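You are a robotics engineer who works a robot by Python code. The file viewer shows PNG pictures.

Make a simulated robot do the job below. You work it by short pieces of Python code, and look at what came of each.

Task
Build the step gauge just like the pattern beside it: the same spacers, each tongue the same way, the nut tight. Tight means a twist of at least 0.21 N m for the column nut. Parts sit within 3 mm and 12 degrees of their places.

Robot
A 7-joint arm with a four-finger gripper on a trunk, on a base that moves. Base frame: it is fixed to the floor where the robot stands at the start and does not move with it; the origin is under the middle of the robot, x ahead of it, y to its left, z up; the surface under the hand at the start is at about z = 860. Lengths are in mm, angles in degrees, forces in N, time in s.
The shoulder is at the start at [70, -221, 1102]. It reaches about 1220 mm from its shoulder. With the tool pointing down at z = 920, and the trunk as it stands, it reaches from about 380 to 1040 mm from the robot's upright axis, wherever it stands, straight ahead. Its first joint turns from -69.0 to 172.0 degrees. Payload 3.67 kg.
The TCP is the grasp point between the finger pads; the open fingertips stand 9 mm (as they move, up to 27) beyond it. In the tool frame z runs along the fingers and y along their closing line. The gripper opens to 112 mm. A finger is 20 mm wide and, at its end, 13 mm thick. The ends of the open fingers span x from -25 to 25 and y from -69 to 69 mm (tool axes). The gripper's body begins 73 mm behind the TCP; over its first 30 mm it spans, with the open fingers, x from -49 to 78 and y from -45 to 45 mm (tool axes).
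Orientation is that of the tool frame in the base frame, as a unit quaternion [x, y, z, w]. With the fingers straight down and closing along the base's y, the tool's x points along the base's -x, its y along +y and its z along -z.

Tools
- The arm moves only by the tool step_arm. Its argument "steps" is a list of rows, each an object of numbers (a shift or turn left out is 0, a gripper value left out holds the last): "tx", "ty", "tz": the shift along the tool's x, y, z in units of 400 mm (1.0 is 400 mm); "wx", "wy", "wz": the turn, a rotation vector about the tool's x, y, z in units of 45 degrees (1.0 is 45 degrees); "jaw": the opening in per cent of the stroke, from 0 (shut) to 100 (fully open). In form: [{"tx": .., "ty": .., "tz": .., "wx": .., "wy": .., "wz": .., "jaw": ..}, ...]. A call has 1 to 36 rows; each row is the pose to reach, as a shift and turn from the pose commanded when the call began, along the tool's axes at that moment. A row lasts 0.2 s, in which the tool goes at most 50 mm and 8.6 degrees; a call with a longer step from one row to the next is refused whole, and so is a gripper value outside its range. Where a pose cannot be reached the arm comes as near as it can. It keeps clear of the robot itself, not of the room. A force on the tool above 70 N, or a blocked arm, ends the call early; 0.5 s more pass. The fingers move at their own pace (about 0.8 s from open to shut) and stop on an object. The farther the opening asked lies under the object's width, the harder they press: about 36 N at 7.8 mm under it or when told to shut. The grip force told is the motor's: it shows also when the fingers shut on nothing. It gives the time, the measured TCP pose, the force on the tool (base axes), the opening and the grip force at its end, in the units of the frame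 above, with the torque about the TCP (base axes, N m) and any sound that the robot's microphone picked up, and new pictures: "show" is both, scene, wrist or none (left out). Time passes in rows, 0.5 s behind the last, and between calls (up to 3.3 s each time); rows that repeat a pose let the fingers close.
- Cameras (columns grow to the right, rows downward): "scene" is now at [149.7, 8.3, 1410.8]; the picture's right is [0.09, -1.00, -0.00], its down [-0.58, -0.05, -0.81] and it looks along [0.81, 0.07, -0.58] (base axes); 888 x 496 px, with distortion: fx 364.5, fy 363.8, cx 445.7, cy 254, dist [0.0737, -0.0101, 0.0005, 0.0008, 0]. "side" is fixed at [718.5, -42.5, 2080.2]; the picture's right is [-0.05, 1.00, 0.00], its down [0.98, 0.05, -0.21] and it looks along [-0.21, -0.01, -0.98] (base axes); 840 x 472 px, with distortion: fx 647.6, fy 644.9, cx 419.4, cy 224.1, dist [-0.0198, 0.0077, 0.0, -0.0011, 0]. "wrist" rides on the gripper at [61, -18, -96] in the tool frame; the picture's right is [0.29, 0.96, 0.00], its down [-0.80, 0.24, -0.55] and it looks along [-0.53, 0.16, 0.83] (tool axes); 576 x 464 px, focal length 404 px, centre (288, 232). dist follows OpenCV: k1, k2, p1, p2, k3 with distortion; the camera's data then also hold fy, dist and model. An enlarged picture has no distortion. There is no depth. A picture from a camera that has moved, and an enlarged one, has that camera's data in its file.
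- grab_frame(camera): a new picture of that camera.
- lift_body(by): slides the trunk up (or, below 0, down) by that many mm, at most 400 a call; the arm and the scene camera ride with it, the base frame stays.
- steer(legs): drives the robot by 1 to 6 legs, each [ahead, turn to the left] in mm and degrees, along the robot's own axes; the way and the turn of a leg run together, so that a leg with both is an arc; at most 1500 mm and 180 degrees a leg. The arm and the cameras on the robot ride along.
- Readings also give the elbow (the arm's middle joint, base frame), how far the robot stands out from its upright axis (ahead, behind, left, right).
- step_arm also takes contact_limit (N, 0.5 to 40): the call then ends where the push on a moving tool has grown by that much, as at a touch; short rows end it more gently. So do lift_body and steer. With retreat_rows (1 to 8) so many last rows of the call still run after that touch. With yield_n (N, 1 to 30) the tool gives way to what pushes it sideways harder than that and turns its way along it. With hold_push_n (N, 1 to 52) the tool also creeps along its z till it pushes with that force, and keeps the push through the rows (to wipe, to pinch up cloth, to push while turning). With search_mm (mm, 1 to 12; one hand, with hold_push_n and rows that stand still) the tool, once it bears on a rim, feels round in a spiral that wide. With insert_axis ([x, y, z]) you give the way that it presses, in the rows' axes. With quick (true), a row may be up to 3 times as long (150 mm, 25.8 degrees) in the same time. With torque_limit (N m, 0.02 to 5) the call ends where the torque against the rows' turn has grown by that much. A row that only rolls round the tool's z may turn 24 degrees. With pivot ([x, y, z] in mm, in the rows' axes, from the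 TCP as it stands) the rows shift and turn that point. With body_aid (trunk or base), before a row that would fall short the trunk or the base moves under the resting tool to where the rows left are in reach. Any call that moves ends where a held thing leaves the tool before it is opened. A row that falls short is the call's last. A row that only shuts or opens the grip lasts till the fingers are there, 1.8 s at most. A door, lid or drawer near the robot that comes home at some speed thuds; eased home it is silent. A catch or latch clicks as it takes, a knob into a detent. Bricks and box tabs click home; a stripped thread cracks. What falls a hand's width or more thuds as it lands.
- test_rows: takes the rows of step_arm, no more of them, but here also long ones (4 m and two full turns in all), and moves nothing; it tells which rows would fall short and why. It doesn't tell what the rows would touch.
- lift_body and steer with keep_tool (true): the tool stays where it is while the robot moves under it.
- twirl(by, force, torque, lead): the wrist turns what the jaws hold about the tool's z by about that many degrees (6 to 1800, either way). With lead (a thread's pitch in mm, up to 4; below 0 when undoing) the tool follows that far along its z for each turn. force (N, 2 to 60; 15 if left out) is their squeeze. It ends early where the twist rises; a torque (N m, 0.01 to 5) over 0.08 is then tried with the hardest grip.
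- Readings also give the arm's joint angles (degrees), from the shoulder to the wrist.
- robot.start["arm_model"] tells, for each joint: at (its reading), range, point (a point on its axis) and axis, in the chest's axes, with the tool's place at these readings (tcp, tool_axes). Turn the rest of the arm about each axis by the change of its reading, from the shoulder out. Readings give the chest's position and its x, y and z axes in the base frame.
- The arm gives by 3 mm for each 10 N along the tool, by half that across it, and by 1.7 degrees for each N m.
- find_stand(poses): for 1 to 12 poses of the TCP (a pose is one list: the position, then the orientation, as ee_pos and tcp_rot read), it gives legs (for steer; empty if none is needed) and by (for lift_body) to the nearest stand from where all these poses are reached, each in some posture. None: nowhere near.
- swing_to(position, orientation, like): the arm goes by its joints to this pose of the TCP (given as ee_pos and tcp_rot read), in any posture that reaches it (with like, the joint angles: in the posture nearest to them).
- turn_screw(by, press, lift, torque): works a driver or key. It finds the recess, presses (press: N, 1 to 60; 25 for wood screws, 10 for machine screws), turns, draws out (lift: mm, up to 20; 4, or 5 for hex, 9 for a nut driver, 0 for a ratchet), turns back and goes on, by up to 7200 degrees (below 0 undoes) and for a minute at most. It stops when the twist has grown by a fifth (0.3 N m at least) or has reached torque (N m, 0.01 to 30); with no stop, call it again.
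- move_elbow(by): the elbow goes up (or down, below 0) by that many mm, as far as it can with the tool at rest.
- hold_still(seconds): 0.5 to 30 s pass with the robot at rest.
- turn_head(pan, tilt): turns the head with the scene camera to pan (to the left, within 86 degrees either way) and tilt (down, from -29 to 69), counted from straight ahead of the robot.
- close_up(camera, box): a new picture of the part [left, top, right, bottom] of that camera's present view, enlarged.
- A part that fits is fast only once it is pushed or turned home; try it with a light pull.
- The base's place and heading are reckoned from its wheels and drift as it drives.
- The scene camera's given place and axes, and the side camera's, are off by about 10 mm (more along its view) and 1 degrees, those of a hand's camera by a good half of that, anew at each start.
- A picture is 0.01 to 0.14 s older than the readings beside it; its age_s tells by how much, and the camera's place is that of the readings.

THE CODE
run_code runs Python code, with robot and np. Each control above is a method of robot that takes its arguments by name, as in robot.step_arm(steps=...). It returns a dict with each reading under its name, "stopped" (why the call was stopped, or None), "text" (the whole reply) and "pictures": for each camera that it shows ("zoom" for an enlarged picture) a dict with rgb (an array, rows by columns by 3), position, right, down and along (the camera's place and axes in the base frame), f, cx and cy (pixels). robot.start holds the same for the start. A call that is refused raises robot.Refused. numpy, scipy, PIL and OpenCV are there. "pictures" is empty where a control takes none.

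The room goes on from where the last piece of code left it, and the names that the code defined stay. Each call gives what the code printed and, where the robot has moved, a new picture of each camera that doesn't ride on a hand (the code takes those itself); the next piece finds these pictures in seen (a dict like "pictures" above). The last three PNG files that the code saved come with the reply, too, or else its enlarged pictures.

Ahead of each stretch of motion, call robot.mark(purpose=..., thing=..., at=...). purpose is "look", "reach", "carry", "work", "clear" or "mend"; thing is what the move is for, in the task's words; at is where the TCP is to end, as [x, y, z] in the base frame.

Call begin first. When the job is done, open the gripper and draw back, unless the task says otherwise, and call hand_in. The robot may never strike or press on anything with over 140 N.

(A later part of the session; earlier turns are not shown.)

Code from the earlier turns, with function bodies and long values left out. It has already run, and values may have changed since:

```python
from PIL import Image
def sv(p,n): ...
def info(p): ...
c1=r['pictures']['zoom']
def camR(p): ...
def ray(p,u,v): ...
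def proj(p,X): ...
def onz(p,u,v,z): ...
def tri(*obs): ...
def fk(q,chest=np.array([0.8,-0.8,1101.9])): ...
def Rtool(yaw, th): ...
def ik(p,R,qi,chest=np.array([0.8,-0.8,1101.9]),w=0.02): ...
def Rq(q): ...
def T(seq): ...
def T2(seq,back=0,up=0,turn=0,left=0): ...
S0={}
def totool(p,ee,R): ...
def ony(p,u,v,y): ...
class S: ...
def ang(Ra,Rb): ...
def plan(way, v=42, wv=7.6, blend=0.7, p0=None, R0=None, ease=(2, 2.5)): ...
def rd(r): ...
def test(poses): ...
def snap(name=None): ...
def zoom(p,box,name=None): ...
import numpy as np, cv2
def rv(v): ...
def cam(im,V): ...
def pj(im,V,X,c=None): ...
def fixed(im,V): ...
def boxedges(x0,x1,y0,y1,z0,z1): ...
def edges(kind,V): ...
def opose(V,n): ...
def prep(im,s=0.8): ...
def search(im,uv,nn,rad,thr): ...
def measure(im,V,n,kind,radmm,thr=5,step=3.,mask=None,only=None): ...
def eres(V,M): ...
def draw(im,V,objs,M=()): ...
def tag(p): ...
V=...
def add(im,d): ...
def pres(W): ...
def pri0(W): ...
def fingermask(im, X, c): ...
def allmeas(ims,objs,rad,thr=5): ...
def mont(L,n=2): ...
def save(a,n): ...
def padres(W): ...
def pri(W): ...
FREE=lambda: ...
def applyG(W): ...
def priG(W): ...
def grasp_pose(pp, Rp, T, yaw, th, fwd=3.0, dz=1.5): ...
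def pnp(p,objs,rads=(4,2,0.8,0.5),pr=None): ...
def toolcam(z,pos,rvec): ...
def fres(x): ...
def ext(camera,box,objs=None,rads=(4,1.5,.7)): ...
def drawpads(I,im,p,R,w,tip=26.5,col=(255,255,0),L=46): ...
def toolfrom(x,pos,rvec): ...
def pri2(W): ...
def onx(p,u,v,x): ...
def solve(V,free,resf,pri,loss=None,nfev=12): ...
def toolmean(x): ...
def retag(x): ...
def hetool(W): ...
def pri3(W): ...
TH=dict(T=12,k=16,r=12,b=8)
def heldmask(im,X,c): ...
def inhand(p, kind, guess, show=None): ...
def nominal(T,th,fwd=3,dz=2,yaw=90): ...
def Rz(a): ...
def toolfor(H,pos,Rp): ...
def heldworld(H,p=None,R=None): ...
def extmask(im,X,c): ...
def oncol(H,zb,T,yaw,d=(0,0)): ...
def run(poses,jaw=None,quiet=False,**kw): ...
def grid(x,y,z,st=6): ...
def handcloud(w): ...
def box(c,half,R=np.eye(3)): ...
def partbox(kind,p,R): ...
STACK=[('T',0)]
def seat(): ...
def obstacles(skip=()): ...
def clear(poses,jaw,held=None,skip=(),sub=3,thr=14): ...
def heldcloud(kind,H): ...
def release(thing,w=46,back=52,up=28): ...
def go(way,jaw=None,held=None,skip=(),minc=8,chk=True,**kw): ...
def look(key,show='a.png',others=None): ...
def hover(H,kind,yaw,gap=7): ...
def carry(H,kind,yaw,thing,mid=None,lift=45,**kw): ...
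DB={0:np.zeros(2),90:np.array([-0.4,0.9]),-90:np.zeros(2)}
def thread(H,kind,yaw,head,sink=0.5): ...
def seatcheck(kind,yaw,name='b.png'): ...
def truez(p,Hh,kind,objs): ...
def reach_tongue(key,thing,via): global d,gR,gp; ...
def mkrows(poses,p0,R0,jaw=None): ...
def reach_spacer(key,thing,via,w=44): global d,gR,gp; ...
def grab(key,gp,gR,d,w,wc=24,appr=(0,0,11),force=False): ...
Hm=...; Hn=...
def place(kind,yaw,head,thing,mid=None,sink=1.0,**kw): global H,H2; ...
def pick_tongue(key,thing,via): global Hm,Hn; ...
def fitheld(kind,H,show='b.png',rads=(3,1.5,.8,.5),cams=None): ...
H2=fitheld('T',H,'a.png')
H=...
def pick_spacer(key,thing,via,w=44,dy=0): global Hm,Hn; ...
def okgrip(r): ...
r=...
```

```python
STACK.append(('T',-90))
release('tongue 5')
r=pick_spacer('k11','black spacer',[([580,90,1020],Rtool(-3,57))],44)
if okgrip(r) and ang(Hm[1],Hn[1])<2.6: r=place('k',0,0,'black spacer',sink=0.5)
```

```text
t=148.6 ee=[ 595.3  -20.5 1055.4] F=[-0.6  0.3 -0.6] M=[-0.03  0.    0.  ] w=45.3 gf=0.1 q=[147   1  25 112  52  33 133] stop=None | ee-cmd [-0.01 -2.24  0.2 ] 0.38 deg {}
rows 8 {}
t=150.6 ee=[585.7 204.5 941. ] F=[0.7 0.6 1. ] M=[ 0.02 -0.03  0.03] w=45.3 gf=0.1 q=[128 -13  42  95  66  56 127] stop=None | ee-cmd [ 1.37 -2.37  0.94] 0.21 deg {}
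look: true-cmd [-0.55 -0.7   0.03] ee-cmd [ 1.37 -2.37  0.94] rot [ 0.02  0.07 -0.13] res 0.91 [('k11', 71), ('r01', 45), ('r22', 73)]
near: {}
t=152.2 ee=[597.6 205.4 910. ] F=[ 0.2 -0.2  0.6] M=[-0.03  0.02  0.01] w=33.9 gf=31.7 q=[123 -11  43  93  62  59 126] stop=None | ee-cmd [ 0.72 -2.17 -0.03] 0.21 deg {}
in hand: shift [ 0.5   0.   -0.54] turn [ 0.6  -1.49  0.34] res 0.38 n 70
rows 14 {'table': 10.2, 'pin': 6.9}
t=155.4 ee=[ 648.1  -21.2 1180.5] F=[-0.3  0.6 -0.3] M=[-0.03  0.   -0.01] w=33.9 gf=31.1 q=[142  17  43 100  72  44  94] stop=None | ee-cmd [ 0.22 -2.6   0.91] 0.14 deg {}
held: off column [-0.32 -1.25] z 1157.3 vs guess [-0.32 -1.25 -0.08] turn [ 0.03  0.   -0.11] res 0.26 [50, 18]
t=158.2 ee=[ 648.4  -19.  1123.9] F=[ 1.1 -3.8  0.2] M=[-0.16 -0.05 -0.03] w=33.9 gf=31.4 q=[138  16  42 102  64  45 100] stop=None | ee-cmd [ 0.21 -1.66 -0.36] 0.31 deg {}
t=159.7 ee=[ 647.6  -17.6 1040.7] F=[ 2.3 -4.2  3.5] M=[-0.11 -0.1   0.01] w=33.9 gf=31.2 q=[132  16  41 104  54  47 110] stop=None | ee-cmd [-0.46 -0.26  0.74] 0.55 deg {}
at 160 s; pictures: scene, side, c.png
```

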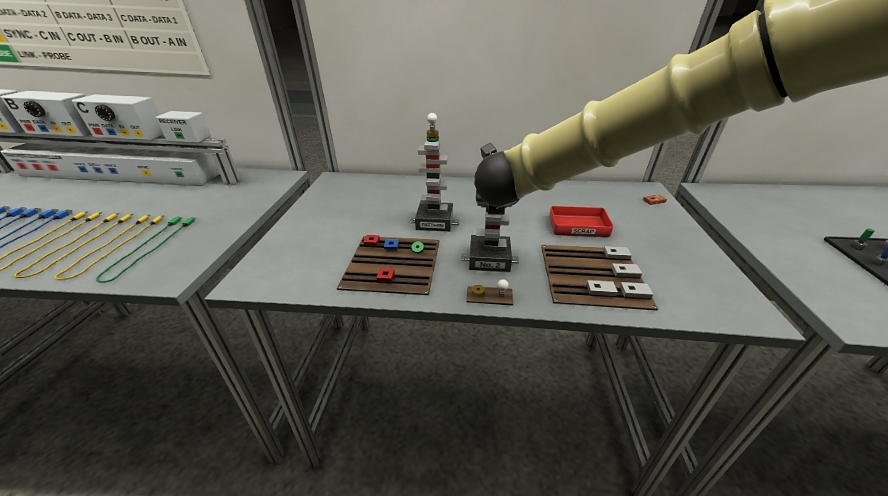

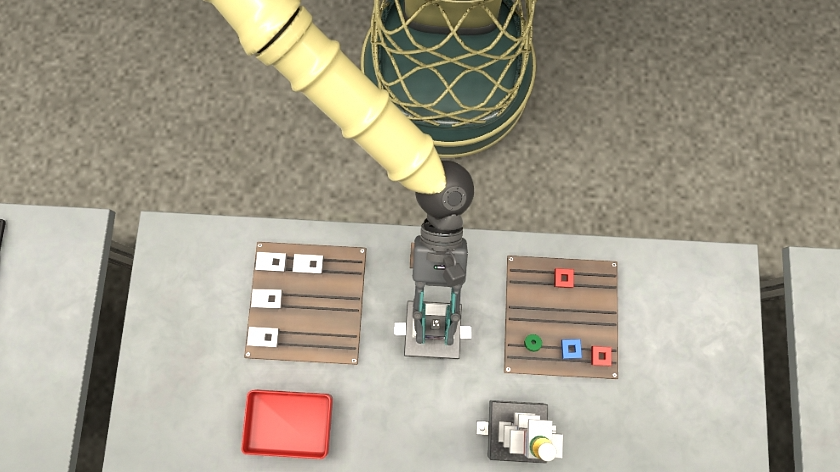

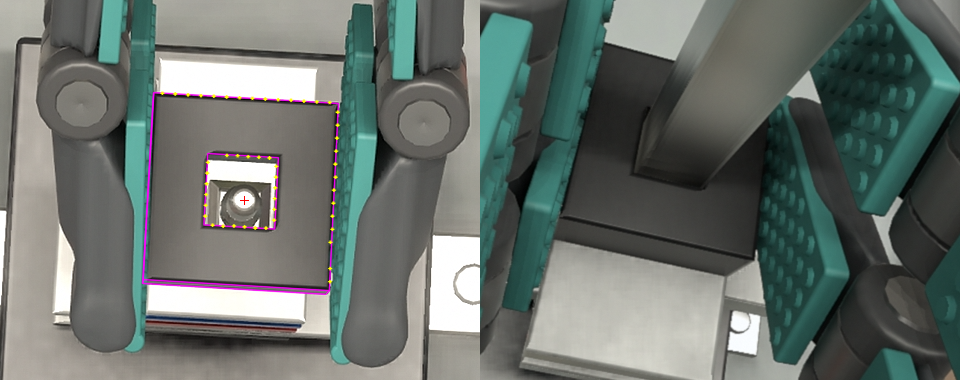

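```python
def place(kind,yaw,head,thing,mid=None,sink=0.5,**kw):
    global H,H2
    H=(Hm[0],Hn[1])
    r=carry(H,kind,yaw,thing,mid=mid,**kw)
    if not r or r['stopped']: return None
    H2=fitheld(kind,H,show='a.png')
    dv=S.R@(H2[0]-H[0])
    if np.linalg.norm(dv)>3.2 or ang(H[1],H2[1])>2.6 or r['grip_width']<32: print('CHECK',dv,ang(H[1],H2[1]));return None
    H=(H[0]+0.6*(H2[0]-H[0]),H2[1])
    r=thread(H,kind,yaw,head,sink=sink)
    seatcheck(kind,yaw)
    save(mont([np.array(Image.open('a.png'))[:,:480],np.array(Image.open('b.png'))[40:420,60:540]]),'c.png')
    import os;os.remove('a.png');os.remove('b.png')
    return r
DB[0]=np.zeros(2);DB[90]=np.array([0,0.3])
STACK.append(('k',0))
release('black spacer')
r=pick_tongue('T01','tongue 6',[([568,-150,1015],Rtool(45,57))])
if okgrip(r): r=place('T',180,-90,'tongue 6',mid=[([575,-165,1080],Rtool(40,57)),([598,-80,1175],Rtool(-20,57))],sink=0.5)
```

```text
t=162.3 ee=[ 596.4  -18.4 1069. ] F=[-0.4  0.4  0. ] M=[0.02 0.   0.  ] w=46.0 gf=0.1 q=[137  18  43 111  55  50 111] stop=None | ee-cmd [ 0.34 -0.98  1.04] 0.41 deg {}
rows 14 {}
t=165.7 ee=[ 542.7 -268.8  938.6] F=[0.7 0.1 0.1] M=[-0.01  0.    0.03] w=46.0 gf=0.0 q=[128  44  24  91  11 -56  69] stop=None | ee-cmd [-0.73 -1.83  0.07] 0.31 deg {}
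look: true-cmd [-1.82 -1.58 -1.11] ee-cmd [-0.73 -1.83  0.07] rot [-0.08 -0.05 -0.01] res 0.51 [('T01', 62), ('T02', 33)]
near: {}
t=167.3 ee=[ 545.3 -254.3  909.3] F=[-0.3 -0.2  0.6] M=[0.   0.01 0.02] w=33.9 gf=35.2 q=[125  43  25  91  12 -54  67] stop=None | ee-cmd [ 0.04 -0.92 -0.34] 0.11 deg {}
in hand: shift [-0.38 -0.08 -0.14] turn [-1.11 -1.96  0.11] res 0.29 n 76
rows 30 {'table': 10.5, 'pin': 6.9}
t=173.9 ee=[ 654.9  -13.9 1178.1] F=[-0.4 -0.5 -2.2] M=[-0.01  0.02 -0.03] w=33.9 gf=35.1 q=[128 -19  20  50 125 105 117] stop=None | ee-cmd [ 1.68 -0.59 -0.94] 0.25 deg {}
held: off column [-0.49  0.26] z 1153.5 vs guess [-0.49  0.26  0.11] turn [-0.02 -0.01 -1.31] res 0.39 [42, 31]
t=176.5 ee=[ 654.9  -14.  1123.6] F=[-0.1  0.9 -1.8] M=[ 0.    0.03 -0.01] w=33.9 gf=35.4 q=[127 -19  19  54 126 100 121] stop=None | ee-cmd [ 1.5  -0.52  0.02] 0.27 deg {}
t=178.0 ee=[ 654.6  -14.2 1056.2] F=[0.  0.3 0.5] M=[ 0.02  0.03 -0.02] w=33.9 gf=34.5 q=[123 -18  22  56 122  99 126] stop=None | ee-cmd [ 1.2  -0.72  0.92] 0.18 deg {}
at 178 s; pictures: scene, side, c.png
```

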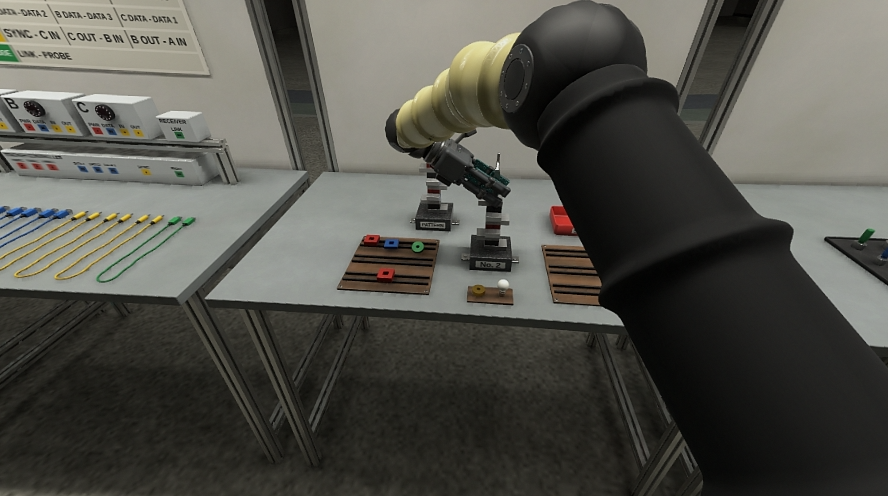

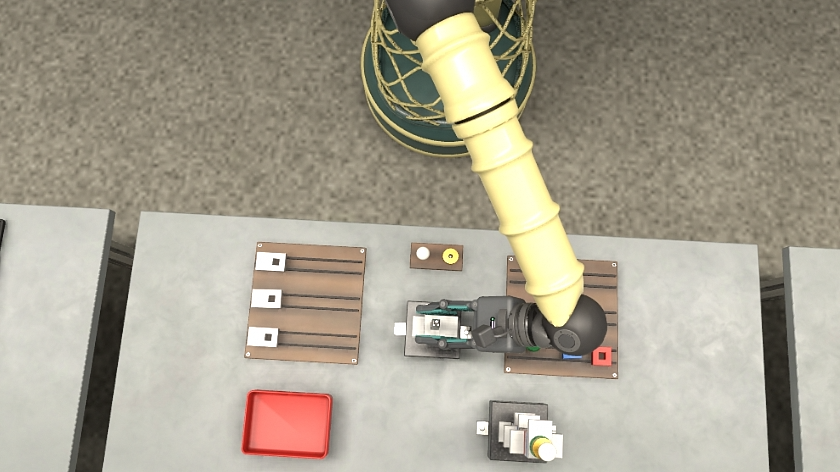

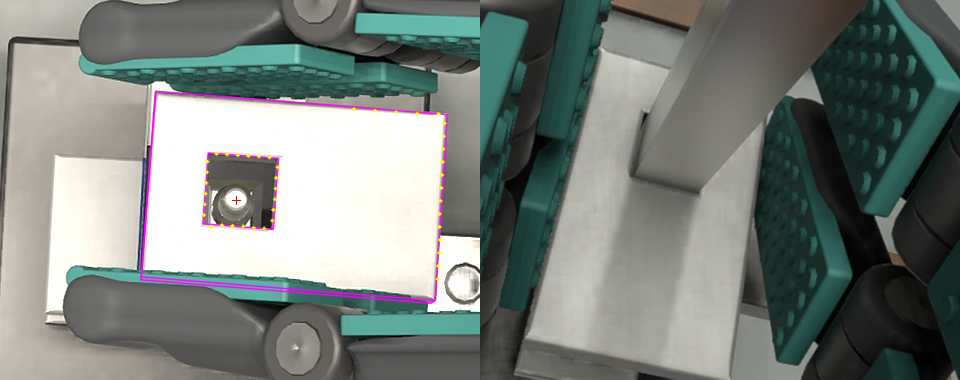

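```python
STACK.append(('T',180))
release('tongue 6')
r=pick_spacer('r22','red spacer',[([645,170,1030],Rtool(-42,57))],39.5,dy=1.0)
if okgrip(r): r=place('r',0,0,'red spacer',sink=0.3)
```

```text
t=179.7 ee=[ 653.8   38.1 1084.9] F=[0.4 0.1 0.9] M=[ 0.01  0.02 -0.05] w=45.5 gf=0.1 q=[122 -21  23  49 123 104 124] stop=None | ee-cmd [ 1.59 -0.41  1.62] 0.18 deg {}
rows 14 {}
t=182.8 ee=[668.1 290.2 938.2] F=[-0.6 -0.1 -0.5] M=[-0.03  0.   -0.01] w=45.5 gf=0.2 q=[116 -13  49  76  63  54 110] stop=None | ee-cmd [ 2.43 -1.82 -0.31] 0.13 deg {}
look: true-cmd [ 0.57 -0.3  -1.55] ee-cmd [ 2.43 -1.82 -0.31] rot [ 0.08  0.   -0.07] res 0.44 [('r22', 64), ('b21', 11), ('b21', 14)]
near: {'b21': 4.0}
t=184.4 ee=[679.7 293.3 909.8] F=[0.3 0.2 0.4] M=[-0.02  0.    0.01] w=34.2 gf=32.7 q=[114 -14  48  74  62  53 110] stop=None | ee-cmd [ 2.59 -0.03 -0.26] 0.13 deg {}
in hand: shift [-0.3   0.02 -0.  ] turn [ 0.87 -1.48 -0.66] res 0.45 n 74
rows 15 {'table': 10.9, 'b21': 7.4, 'pin': 6.9}
t=188.0 ee=[ 647.6  -18.3 1178.5] F=[-0.5  0.1 -0.5] M=[-0.02  0.01  0.  ] w=34.2 gf=32.5 q=[139  19  48 100  70  48  92] stop=None | ee-cmd [-0.26  0.28 -0.55] 0.16 deg {}
held: off column [-1.53  1.35] z 1153.6 vs guess [-1.53  1.35  0.23] turn [-0.   0.   0.9] res 0.19 [38, 18]
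t=190.6 ee=[ 649.   -20.3 1125.3] F=[-0.4  1.3 -1.1] M=[ 0.07 -0.04 -0.01] w=34.2 gf=33.2 q=[136  19  47 102  63  49  98] stop=None | ee-cmd [ 0.24 -0.98  1.78] 0.29 deg {}
t=191.9 ee=[ 649.2  -20.2 1069. ] F=[1.1 1.1 2.9] M=[0.1  0.01 0.03] w=34.2 gf=33.2 q=[132  18  45 104  57  50 105] stop=None | ee-cmd [ 0.44 -0.88  1.58] 0.18 deg {}
at 192 s; pictures: scene, side, c.png
```

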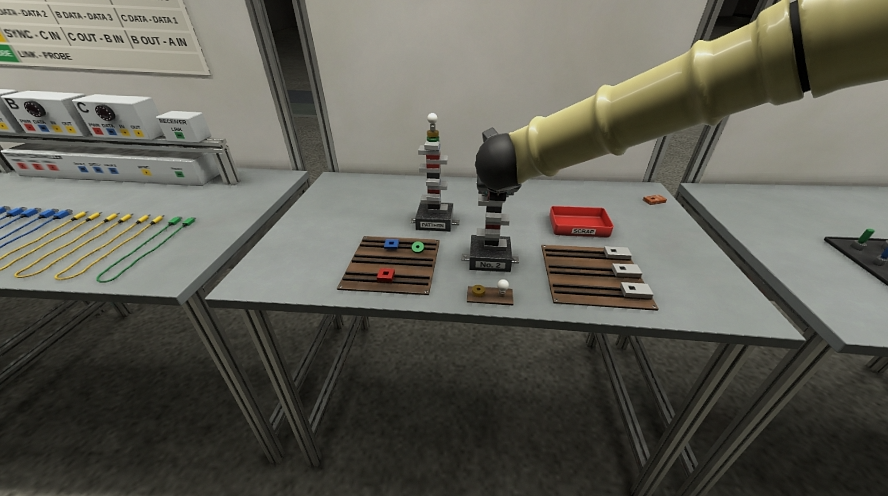

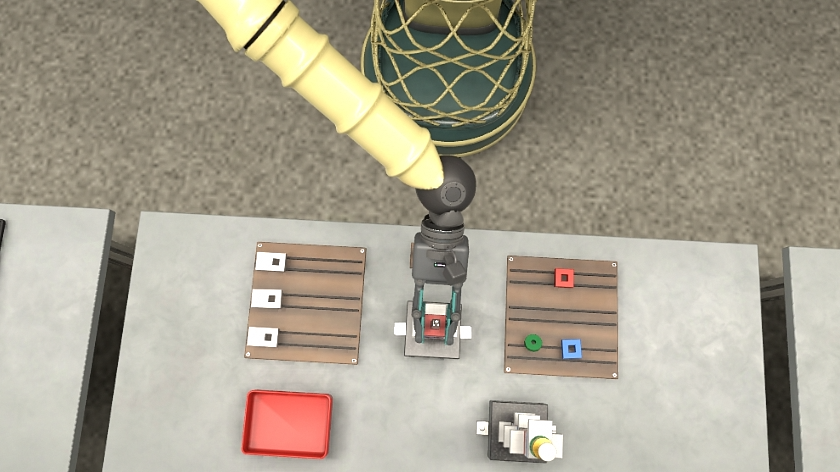

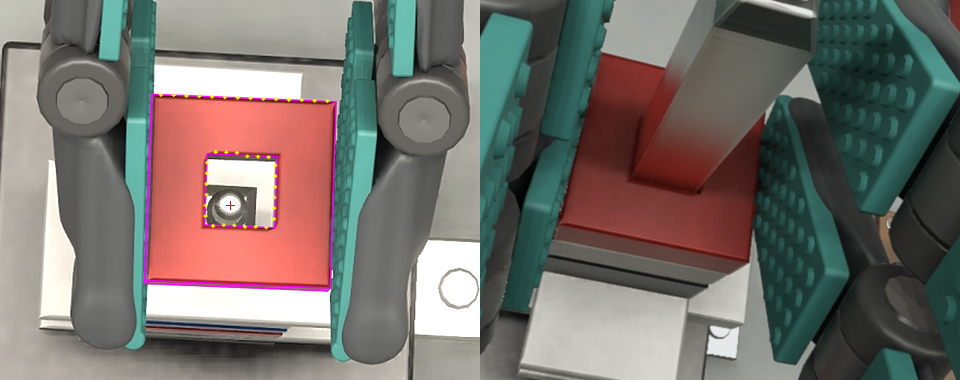

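```python
STACK.append(('r',0))
release('red spacer')
r=pick_tongue('T22','tongue 7',[([625,-180,1040],Rtool(42,57))])
if okgrip(r): r=place('T',0,90,'tongue 7',sink=0.5)
```

```text
t=194.4 ee=[ 596.1  -19.  1095.2] F=[ 0.2 -1.3  0.7] M=[-0.01  0.   -0.01] w=46.1 gf=0.0 q=[136  20  47 111  58  53 106] stop=None | ee-cmd [-0.67 -0.49 -0.22] 0.11 deg {}
rows 14 {'col': 12.9}
t=197.8 ee=[ 684.  -339.3  939.3] F=[-0.3  0.2 -0.2] M=[ 0.   -0.01 -0.05] w=46.1 gf=0.1 q=[115  31  18  58  26 -78  64] stop=None | ee-cmd [ 0.07 -2.14  0.77] 0.24 deg {}
look: true-cmd [ 0.41 -2.08  0.  ] ee-cmd [ 0.07 -2.14  0.77] rot [ 0.05 -0.06  0.  ] res 0.49 [('T22', 64)]
near: {}
t=199.4 ee=[ 683.8 -324.2  908.9] F=[ 0.6 -0.5  0.3] M=[-0.02 -0.01  0.01] w=34.3 gf=34.5 q=[113  30  18  59  26 -75  62] stop=None | ee-cmd [ 0.28 -1.11  0.38] 0.21 deg {}
in hand: shift [ 0.23 -0.14 -2.26] turn [-0.46 -0.49  0.23] res 0.29 n 63
rows 15 {'table': 11.0, 'pin': 6.9}
t=202.7 ee=[ 652.4  -23.8 1176.8] F=[-0.2  0.7 -2. ] M=[ 0.01  0.04 -0.01] w=34.3 gf=34.6 q=[135  15  24  73  34 -64  82] stop=None | ee-cmd [-1.04 -1.36 -0.57] 0.11 deg {}
held: off column [-1.48  0.77] z 1152.5 vs guess [-1.48  0.77 -0.89] turn [ 0.03 -0.01 -0.37] res 0.21 [51, 23]
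t=205.3 ee=[ 654.3  -24.4 1124. ] F=[-0.3 -0.7 -2.1] M=[ 0.01 -0.05  0.01] w=34.3 gf=35.2 q=[132  15  24  75  34 -61  78] stop=None | ee-cmd [-0.06 -1.51  1.49] 0.38 deg {}
t=206.6 ee=[ 653.3  -24.9 1079.3] F=[-2.4  0.4 -1.7] M=[0.   0.03 0.02] w=34.3 gf=34.8 q=[129  16  25  76  34 -59  75] stop=None | ee-cmd [-1.06 -2.08  1.09] 0.38 deg {}
at 207 s; pictures: scene, side, c.png
```

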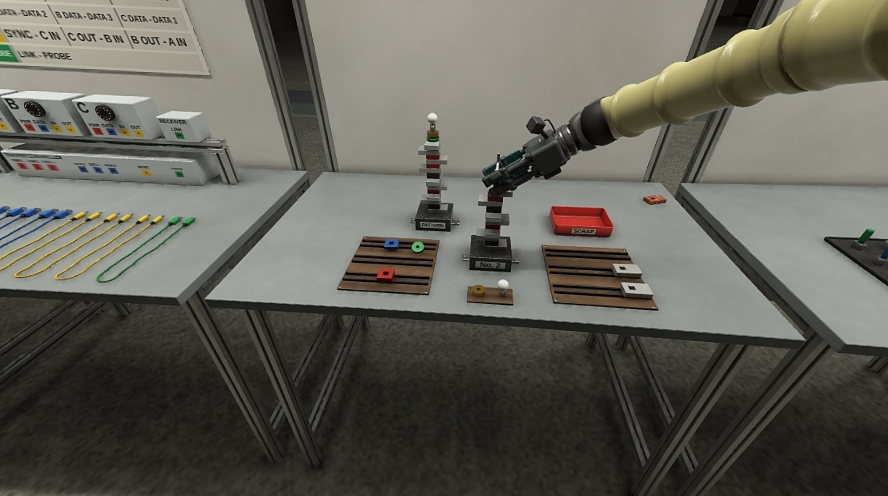

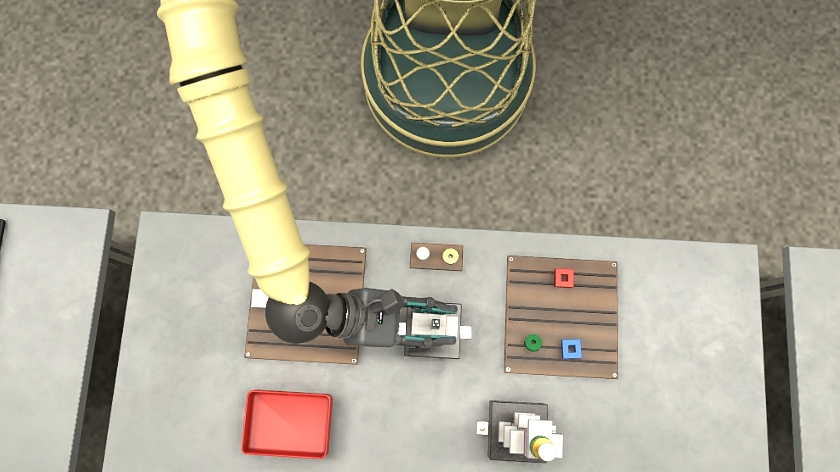

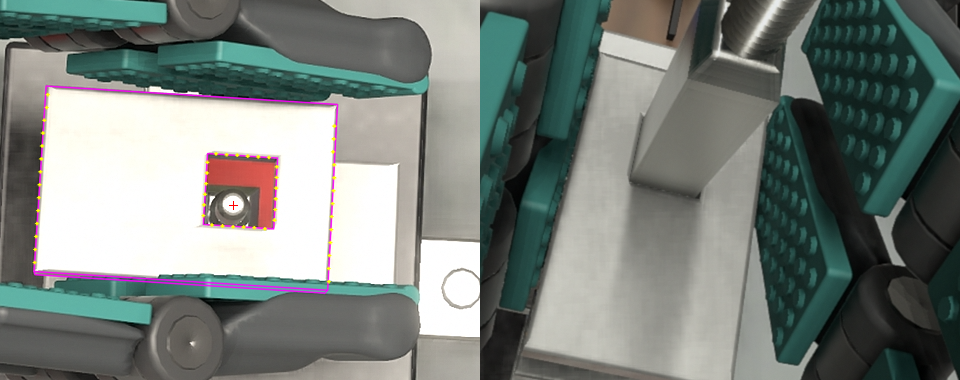

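```python
STACK.append(('T',0))
release('tongue 7')
r=pick_spacer('r01','red spacer',[([572,-68,1105],Rtool(62,57)),([535,130,1010],Rtool(10,57))],46)
if okgrip(r): r=place('r',0,0,'red spacer',sink=0.3)
```

```text
t=208.3 ee=[ 655.5  -77.  1106.6] F=[-0.6  0.4  0.1] M=[ 0.   -0.01  0.  ] w=45.4 gf=0.0 q=[131  18  23  75  32 -63  76] stop=None | ee-cmd [ 0.8  -2.18  0.39] 0.42 deg {}
rows 16 {}
t=212.0 ee=[525.9 224.1 938.2] F=[-0.3 -0.2 -0.5] M=[-0.02 -0.05  0.02] w=45.4 gf=0.0 q=[116  -1  59 103  51  72 119] stop=None | ee-cmd [ 0.51  2.36 -0.31] 0.29 deg {}
look: true-cmd [-1.44  3.2   0.04] ee-cmd [ 0.51  2.36 -0.31] rot [-0.04 -0.15  0.03] res 0.54 [('r01', 64), ('b21', 45)]
near: {}
t=213.7 ee=[539.  218.  908.4] F=[ 0.7 -0.2  0. ] M=[0.02 0.   0.  ] w=34.0 gf=33.4 q=[114  -1  58 102  48  71 120] stop=None | ee-cmd [ 0.17 -0.54 -0.07] 0.29 deg {}
in hand: shift [ 0.44 -0.15 -0.84] turn [ 0.   -1.98  0.89] res 0.52 n 71
rows 14 {'table': 10.5, 'pin': 6.9}
t=217.0 ee=[ 646.7  -18.4 1179.3] F=[ 0.8 -0.1 -0.9] M=[-0.02 -0.02 -0.02] w=34.0 gf=33.2 q=[130  25  60 101  64  58  87] stop=None | ee-cmd [-1.45  0.35  1.33] 0.40 deg {}
held: off column [-1.77 -0.03] z 1153.6 vs guess [-1.77 -0.03  0.19] turn [-0.    0.   -1.24] res 0.14 [38, 18]
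t=219.7 ee=[ 649.4  -20.1 1122.9] F=[-0.2  0.7 -0.5] M=[0.03 0.02 0.04] w=34.0 gf=33.8 q=[127  26  58 103  59  57  91] stop=None | ee-cmd [ 0.18 -1.27  0.45] 0.26 deg {}
t=220.6 ee=[ 650.4  -18.8 1091.5] F=[ 0.4 -0.5  1.2] M=[ 0.03 -0.04  0.  ] w=34.0 gf=33.0 q=[125  25  58 104  55  57  94] stop=None | ee-cmd [1.18 0.03 1.15] 0.32 deg {}
at 221 s; pictures: scene, side, c.png
```

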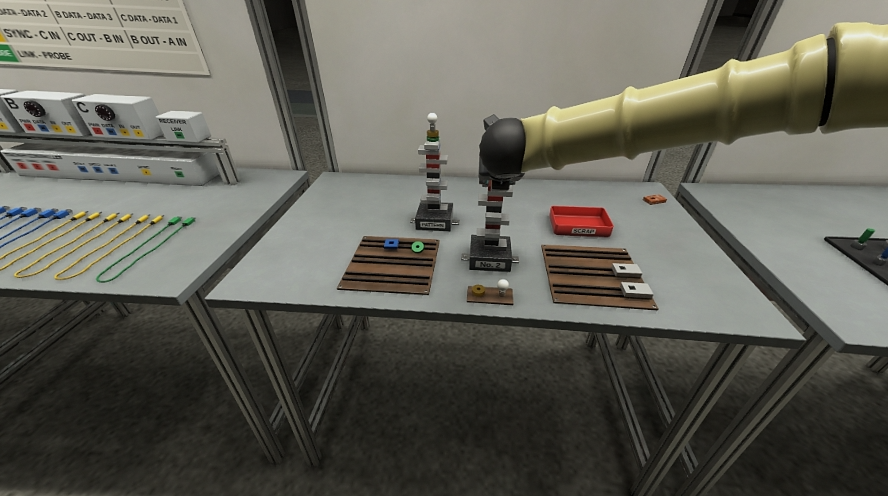

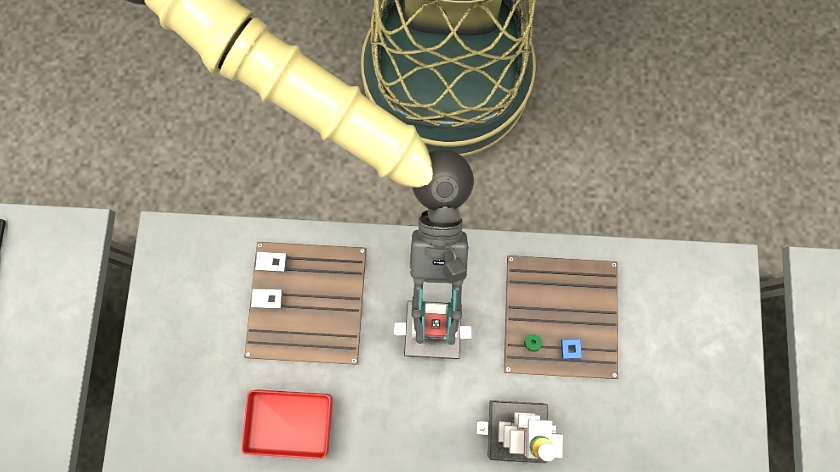

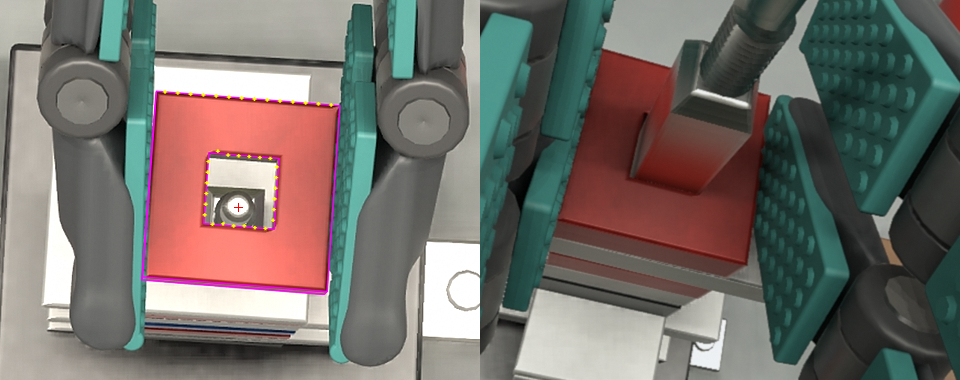

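```python
def thread(H,kind,yaw,head,sink=0.5):
    T=TH[kind];z0=seat()
    zs=[z for z in(1137,1126,1113,1100,1086) if z>z0+6]+[z0+2,z0-sink]
    return run([oncol(H,z,T,yaw) for z in zs],contact_limit=9)
STACK.append(('r',0))
release('red spacer')
r=pick_tongue('T02','tongue 8',[([568,-190,1045],Rtool(45,57))])
if okgrip(r): r=place('T',180,-90,'tongue 8',mid=[([572,-205,1080],Rtool(40,57)),([596,-90,1175],Rtool(-20,57))],sink=0.5)
```

```text
t=222.3 ee=[ 597.   -20.8 1117.1] F=[ 0.2  0.9 -0.8] M=[ 0.01  0.   -0.03] w=46.2 gf=0.2 q=[129  28  59 110  57  60  96] stop=None | ee-cmd [-0.23 -0.85 -1.25] 0.29 deg {}
rows 14 {}
t=226.1 ee=[ 542.5 -340.1  939.5] F=[-0.1  0.3  0.3] M=[0.   0.03 0.02] w=46.2 gf=0.0 q=[ 96  64  77  87 150  67 -84] stop=None | ee-cmd [-0.98 -3.    0.97] 0.50 deg {}
look: true-cmd [-0.15 -2.13 -0.72] ee-cmd [-0.98 -3.    0.97] rot [-0.03 -0.18 -0.09] res 0.56 [('T02', 64)]
near: {}
t=228.3 ee=[ 544.4 -322.2  908.4] F=[-0.6  0.4  0.4] M=[0.03 0.04 0.  ] w=33.9 gf=35.0 q=[ 94  62  77  87 150  64 -86] stop=None | ee-cmd [ 0.78  0.77 -0.85] 0.41 deg {}
in hand: shift [-0.76  0.09  0.  ] turn [-0.34  0.3  -0.25] res 0.27 n 45
rows 30 {'table': 9.7, 'pin': 6.9}
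t=234.7 ee=[ 653.6  -12.9 1178.4] F=[-0.1  0.7 -1.9] M=[-0.02  0.01  0.01] w=33.9 gf=35.3 q=[126 -13  34  50 111 111 121] stop=None | ee-cmd [ 0.21  0.5  -1.04] 0.11 deg {}
held: off column [-0.87  1.86] z 1153.6 vs guess [-0.87  1.86  0.2 ] turn [-0.01 -0.01 -0.92] res 0.33 [40, 32]
t=238.2 ee=[ 653.3  -14.4 1103.9] F=[ 1.8 -2.   0.2] M=[-0.1  -0.04  0.01] w=33.9 gf=35.0 q=[123 -12  34  55 111 107 127] stop=None | ee-cmd [-0.55  0.11  0.28] 0.28 deg {}
at 238 s; pictures: scene, side, c.png
```

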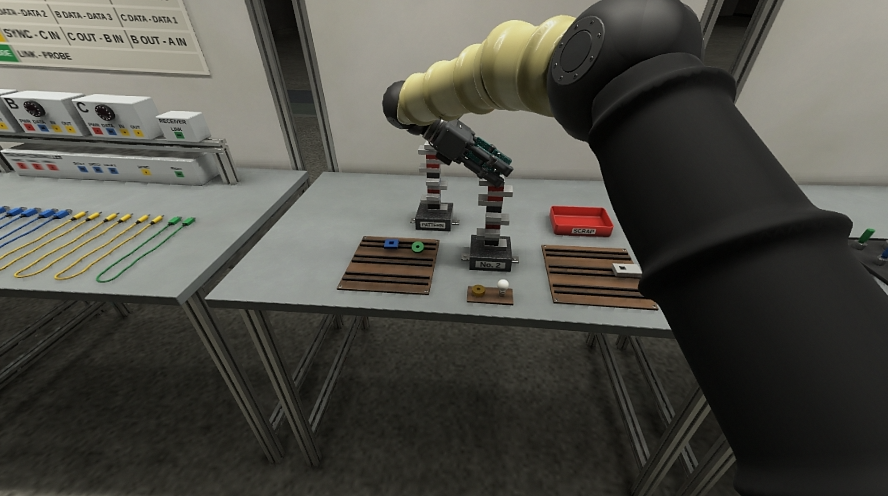

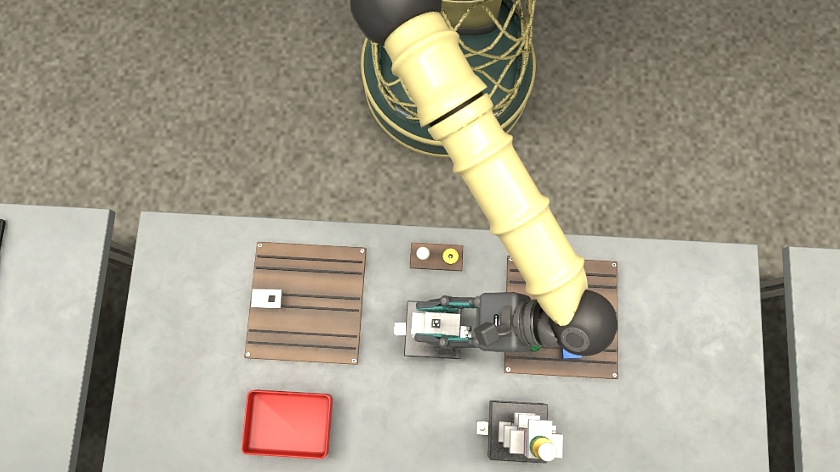

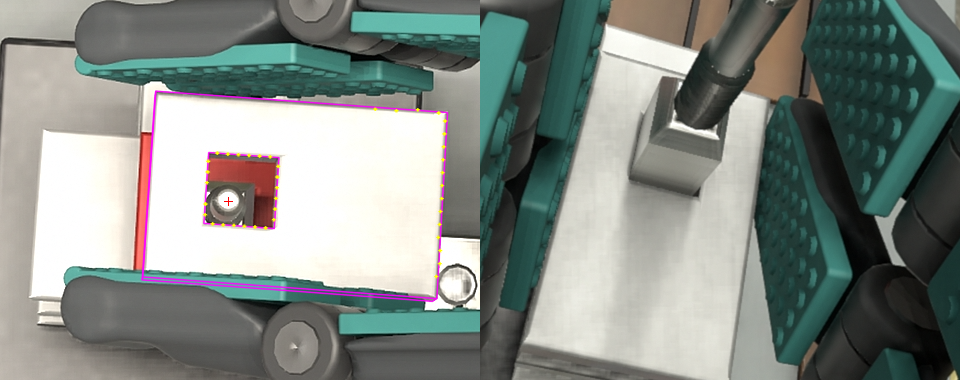

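```python
STACK.append(('T',180))
release('tongue 8')
r=pick_spacer('b21','blue spacer',[([648,150,1055],Rtool(-40,57))],43)
if okgrip(r) and ang(Hm[1],Hn[1])<2.8: r=place('b',0,0,'blue spacer',sink=0.0)
```

```text
t=240.0 ee=[ 653.2   36.4 1132.5] F=[ 0.3 -0.4 -0.1] M=[ 0.   -0.02 -0.02] w=45.5 gf=0.0 q=[121 -17  35  46 111 111 123] stop=None | ee-cmd [ 0.18 -1.08  0.88] 0.25 deg {}
rows 15 {}
t=244.0 ee=[658.1 236.4 937.9] F=[ 0.4 -0.4  0. ] M=[-0.01 -0.01 -0.02] w=45.5 gf=0.0 q=[122 -11  42  86  58  46 117] stop=None | ee-cmd [ 2.12 -0.77  0.97] 0.36 deg {}
look: true-cmd [ 0.78  0.32 -0.71] ee-cmd [ 2.12 -0.77  0.97] rot [-0.13 -0.05 -0.09] res 0.38 [('b21', 62)]
near: {}
t=245.6 ee=[667.8 235.2 907.9] F=[0.3 0.4 0.7] M=[ 0.   -0.02 -0.01] w=33.9 gf=32.9 q=[120 -11  41  84  56  46 118] stop=None | ee-cmd [ 0.6  -1.65  0.25] 0.36 deg {}
in hand: shift [ 0.18 -0.    0.68] turn [ 0.11 -2.01 -0.36] res 0.52 n 73
rows 14 {'table': 9.7, 'pin': 6.9}
t=248.9 ee=[ 646.9  -21.3 1179.6] F=[0.1 1.3 0. ] M=[-0.02 -0.02 -0.01] w=33.9 gf=33.0 q=[144  14  39 101  73  40  96] stop=None | ee-cmd [-0.12 -2.7   1.78] 0.32 deg {}
held: off column [-0.93 -0.48] z 1150.5 vs guess [-0.93 -0.48  1.07] turn [0.03 0.01 0.24] res 0.30 [37, 17]
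t=251.8 ee=[ 648.1  -19.7 1115.3] F=[0.6 0.4 1.6] M=[-0.02 -0.06  0.05] w=33.9 gf=32.6 q=[140  14  39 103  64  42 105] stop=None | ee-cmd [ 0.52 -1.42  1.33] 0.27 deg {}
at 252 s; pictures: scene, side, c.png
```

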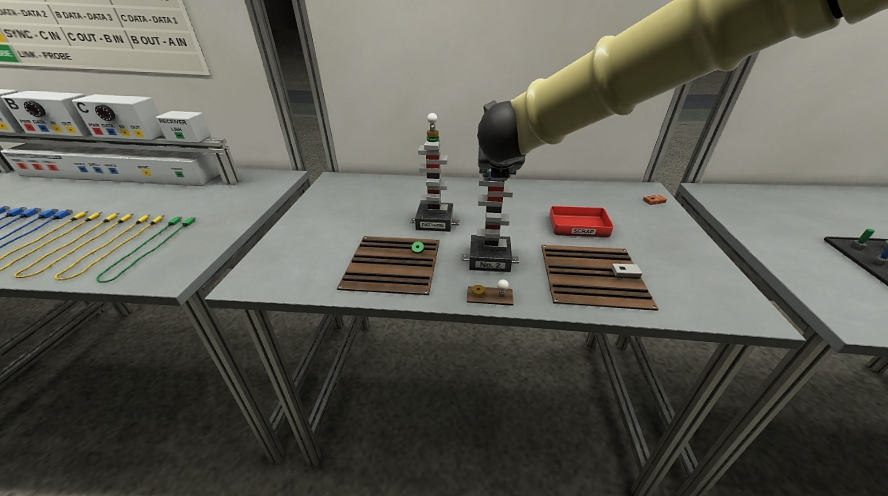

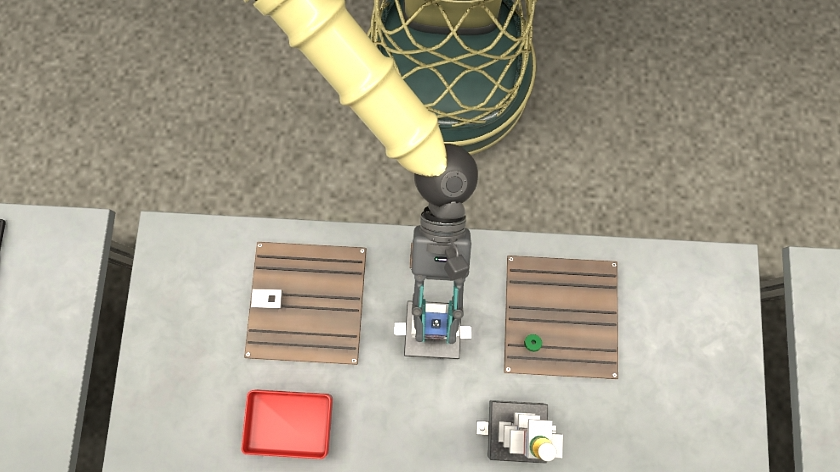

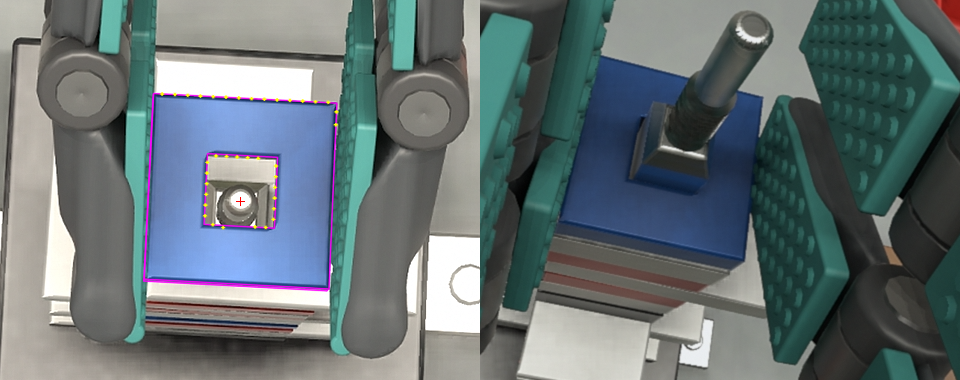

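```python
STACK.append(('b',0))
release('blue spacer')
# pictures of the washer from the fixed cameras come later, while the arm is over the right tray
r=pick_tongue('T12','tongue 9',[([598,-185,1065],Rtool(42,57))])
W1=ext('scene',[398,232,438,262]);W2=ext('side',[512,326,556,358])
N1=ext('scene',[462,272,522,308]);N2=ext('side',[405,238,468,275])
if okgrip(r): r=place('T',-90,0,'tongue 9',sink=0.5)
```

```text
t=253.5 ee=[ 596.9  -18.5 1142.7] F=[-1.   0.8  0.1] M=[ 0.03 -0.03 -0.02] w=46.2 gf=0.0 q=[146  15  39 109  65  44 106] stop=None | ee-cmd [ 1.32 -0.46  0.73] 0.50 deg {}
rows 14 {}
t=256.8 ee=[ 612.3 -340.8  938.3] F=[ 0.4  0.  -0.7] M=[-0.03  0.02  0.02] w=46.2 gf=0.0 q=[122  37  18  72  19 -72  62] stop=None | ee-cmd [-0.79 -2.85 -0.22] 0.21 deg {}
look: true-cmd [ 0.12 -2.   -0.41] ee-cmd [-0.79 -2.85 -0.22] rot [ 0.11 -0.01 -0.03] res 0.51 [('T12', 64)]
near: {}
t=258.5 ee=[ 614.5 -326.4  911. ] F=[ 0.5 -0.4  0.3] M=[ 0.05  0.   -0.01] w=34.2 gf=35.3 q=[120  36  19  73  20 -70  61] stop=None | ee-cmd [ 1.53 -2.45  2.07] 0.37 deg {}
in hand: shift [-0.79 -0.14  0.85] turn [-1.7  -1.47 -0.3 ] res 0.35 n 76
rows 18 {'table': 8.8, 'pin': 6.9}
t=262.5 ee=[ 647.5  -20.8 1182.9] F=[ 0.5 -0.2 -2.8] M=[ 0.02 -0.03  0.01] w=34.2 gf=35.1 q=[155  -6  18 100  83  17 105] stop=None | ee-cmd [ 0.09 -2.06  2.97] 0.27 deg {}
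held: off column [-0.39 -0.57] z 1154.0 vs guess [-0.39 -0.57  0.58] turn [-0.01 -0.02 -0.95] res 0.51 [43, 36]
t=265.3 ee=[ 647.6  -19.1 1126. ] F=[ 1.3 -1.9 -0.7] M=[-0.05  0.   -0.02] w=34.2 gf=35.4 q=[150  -3  21 103  66  22 119] stop=None | ee-cmd [-0.05 -0.61  2.12] 0.23 deg {}
at 265 s; pictures: scene, side, c.png
```

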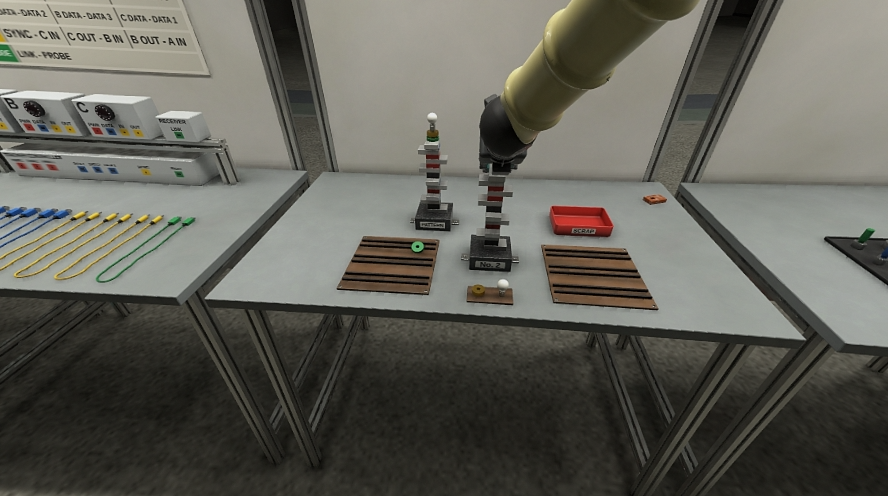

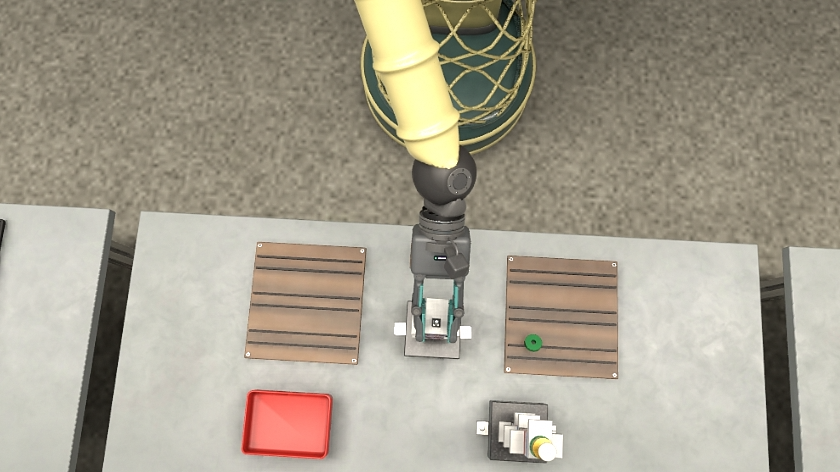

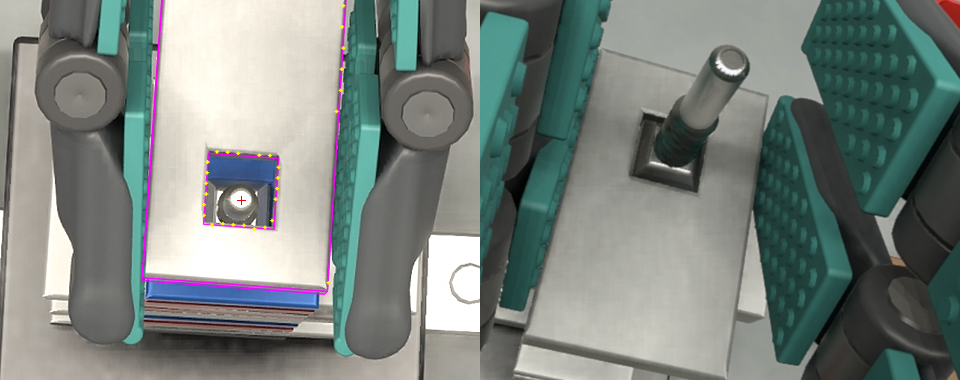

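```python
def ringpts(p,R,r,z,t): return (np.c_[r*np.cos(t),r*np.sin(t),np.full(len(t),z)])@R.T+p
def ringpose(W,n):
    return W[n][:3],rv([W[n][3],W[n][4],0])
def ringmeas(im,n,circ,radmm,thr=3,mask=None,N=48):
    p,R=ringpose(V,n);c=cam(im,V);out=[]
    for j,(rk,zk,vis) in enumerate(circ):
        r,z=rk(V),zk(V);t=np.linspace(0,2*np.pi,N if r>8 else N//2,endpoint=False);X=ringpts(p,R,r,z,t)
        nrm=np.c_[np.cos(t),np.sin(t),0*t]@R.T;v=c[0]-X;v/=np.linalg.norm(v,axis=1)[:,None];dd=(nrm*v).sum(1)
        ok={'all':dd>-9,'front':dd>0.12,'back':dd<-0.05}[vis]
        uv=pj(im,V,X,c);tt=pj(im,V,ringpts(p,R,r,z,t+1e-3),c)-uv;tt/=np.linalg.norm(tt,axis=1)[:,None];nn=np.c_[tt[:,1],-tt[:,0]]
        h,w=im['rgb'].shape[:2];ok&=(uv[:,0]>4)&(uv[:,0]<w-5)&(uv[:,1]>4)&(uv[:,1]<h-5)
        if mask is not None: ok&=mask(im,X,c)
        if ok.sum()<3: continue
        sc=im['f']/((p-c[0])@c[1][2]);m,o2=search(im,uv[ok],nn[ok],max(2.5,radmm*sc),thr)
        if o2.sum()>2: out.append(dict(im=im,n=n,c=circ[j],t=t[ok][o2],uv=m[o2],nn=nn[ok][o2],sig=np.hypot(.5,.15*sc)))
    return out
def ringres(W,M):
    return np.concatenate([((pj(m['im'],W,ringpts(*ringpose(W,m['n']),m['c'][0](W),m['c'][1](W),m['t']))-m['uv'])*m['nn']).sum(1)/m['sig'] for m in M])
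def ringdraw(im,n,circ,M=()):
    I=np.ascontiguousarray(im['rgb']).copy();t=np.linspace(0,2*np.pi,60)
    for rk,zk,vis in circ: cv2.polylines(I,[(pj(im,V,ringpts(*ringpose(V,n),rk(V),zk(V),t))*16).astype(np.int32)],True,(255,0,255),1,cv2.LINE_AA,4)
    for m in M:
        if m['im'] is im:
            for u in m['uv']: cv2.circle(I,tuple((u*16).astype(int).tolist()),20,(0,0,255),-1,cv2.LINE_AA,4)
    return I
def crop(I,im,X,hw=200,hh=170):
    c=pj(im,V,X)[0].astype(int);x0=int(np.clip(c[0]-hw,0,max(0,I.shape[1]-2*hw)));y0=int(np.clip(c[1]-hh,0,max(0,I.shape[0]-2*hh)));return I[y0:y0+2*hh,x0:x0+2*hw]
def mkc(k): return [(lambda W:W[k][0]-0.3,lambda W:-0.2,'all'),(lambda W:W[k][1],lambda W:0.,'all'),(lambda W:W[k][0],lambda W:-W[k][2]+0.3,'front')]
CW=mkc('wd');V['wd']=np.array([15.3,4.3,8.]);V['W']=np.r_[V['pG'],0,-20.]
for rad in(2.5,1.5,.8,.5):
    Mw=sum([ringmeas(im,'W',CW,rad) for im in(S0['grn'],W1,W2)],[])
    sd=solve(V,['W','wd'],lambda W:ringres(W,Mw),lambda W:(W['wd']-[15,4.3,8])/1,loss=1.0)
print('washer',V['W'],V['wd'],sd,np.median(np.abs(ringres(V,Mw))))
CN=mkc('nd');V['nd']=np.array([14,4.2,11.]);V['N']=np.r_[V['pnut'],0,0.]
for rad in(2.5,1.5,.8,.5):
    Mn=sum([ringmeas(im,'N',CN,rad) for im in(c1,N1,N2)],[])
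    sd=solve(V,['N','nd'],lambda W:ringres(W,Mn),lambda W:np.r_[(W['nd']-[14,4.2,11])/2,W['N'][3:]/1],loss=1.0)
print('nut',V['N'],V['nd'],sd,np.median(np.abs(ringres(V,Mn))))
L=[crop(ringdraw(im,'W',CW,Mw),im,V['W'][:3]) for im in(S0['grn'],W1,W2)]+[crop(ringdraw(im,'N',CN,Mn),im,V['N'][:3]) for im in(c1,N1,N2)]
save(mont(L,3),'a.png')
P1=ext('scene',[415,108,451,150]);sv(P1,'b.png');sv(N1,'c.png')
```

```text
washer [664.95 167.2  877.41  -0.19 -20.94] [16.09  4.55  7.54] {'W': array([0.03, 0.02, 0.04, 0.31, 0.2 ]), 'wd': array([0.02, 0.02, 0.1 ])} 0.6662383704890468
nut [513.11   7.27 878.08  -0.05  -0.03] [14.85  4.36 10.11] {'N': array([0.02, 0.02, 0.04, 0.23, 0.17]), 'nd': array([0.02, 0.02, 0.06])} 0.28584634986014085
at 265 s; pictures: a.png, b.png, c.png
```

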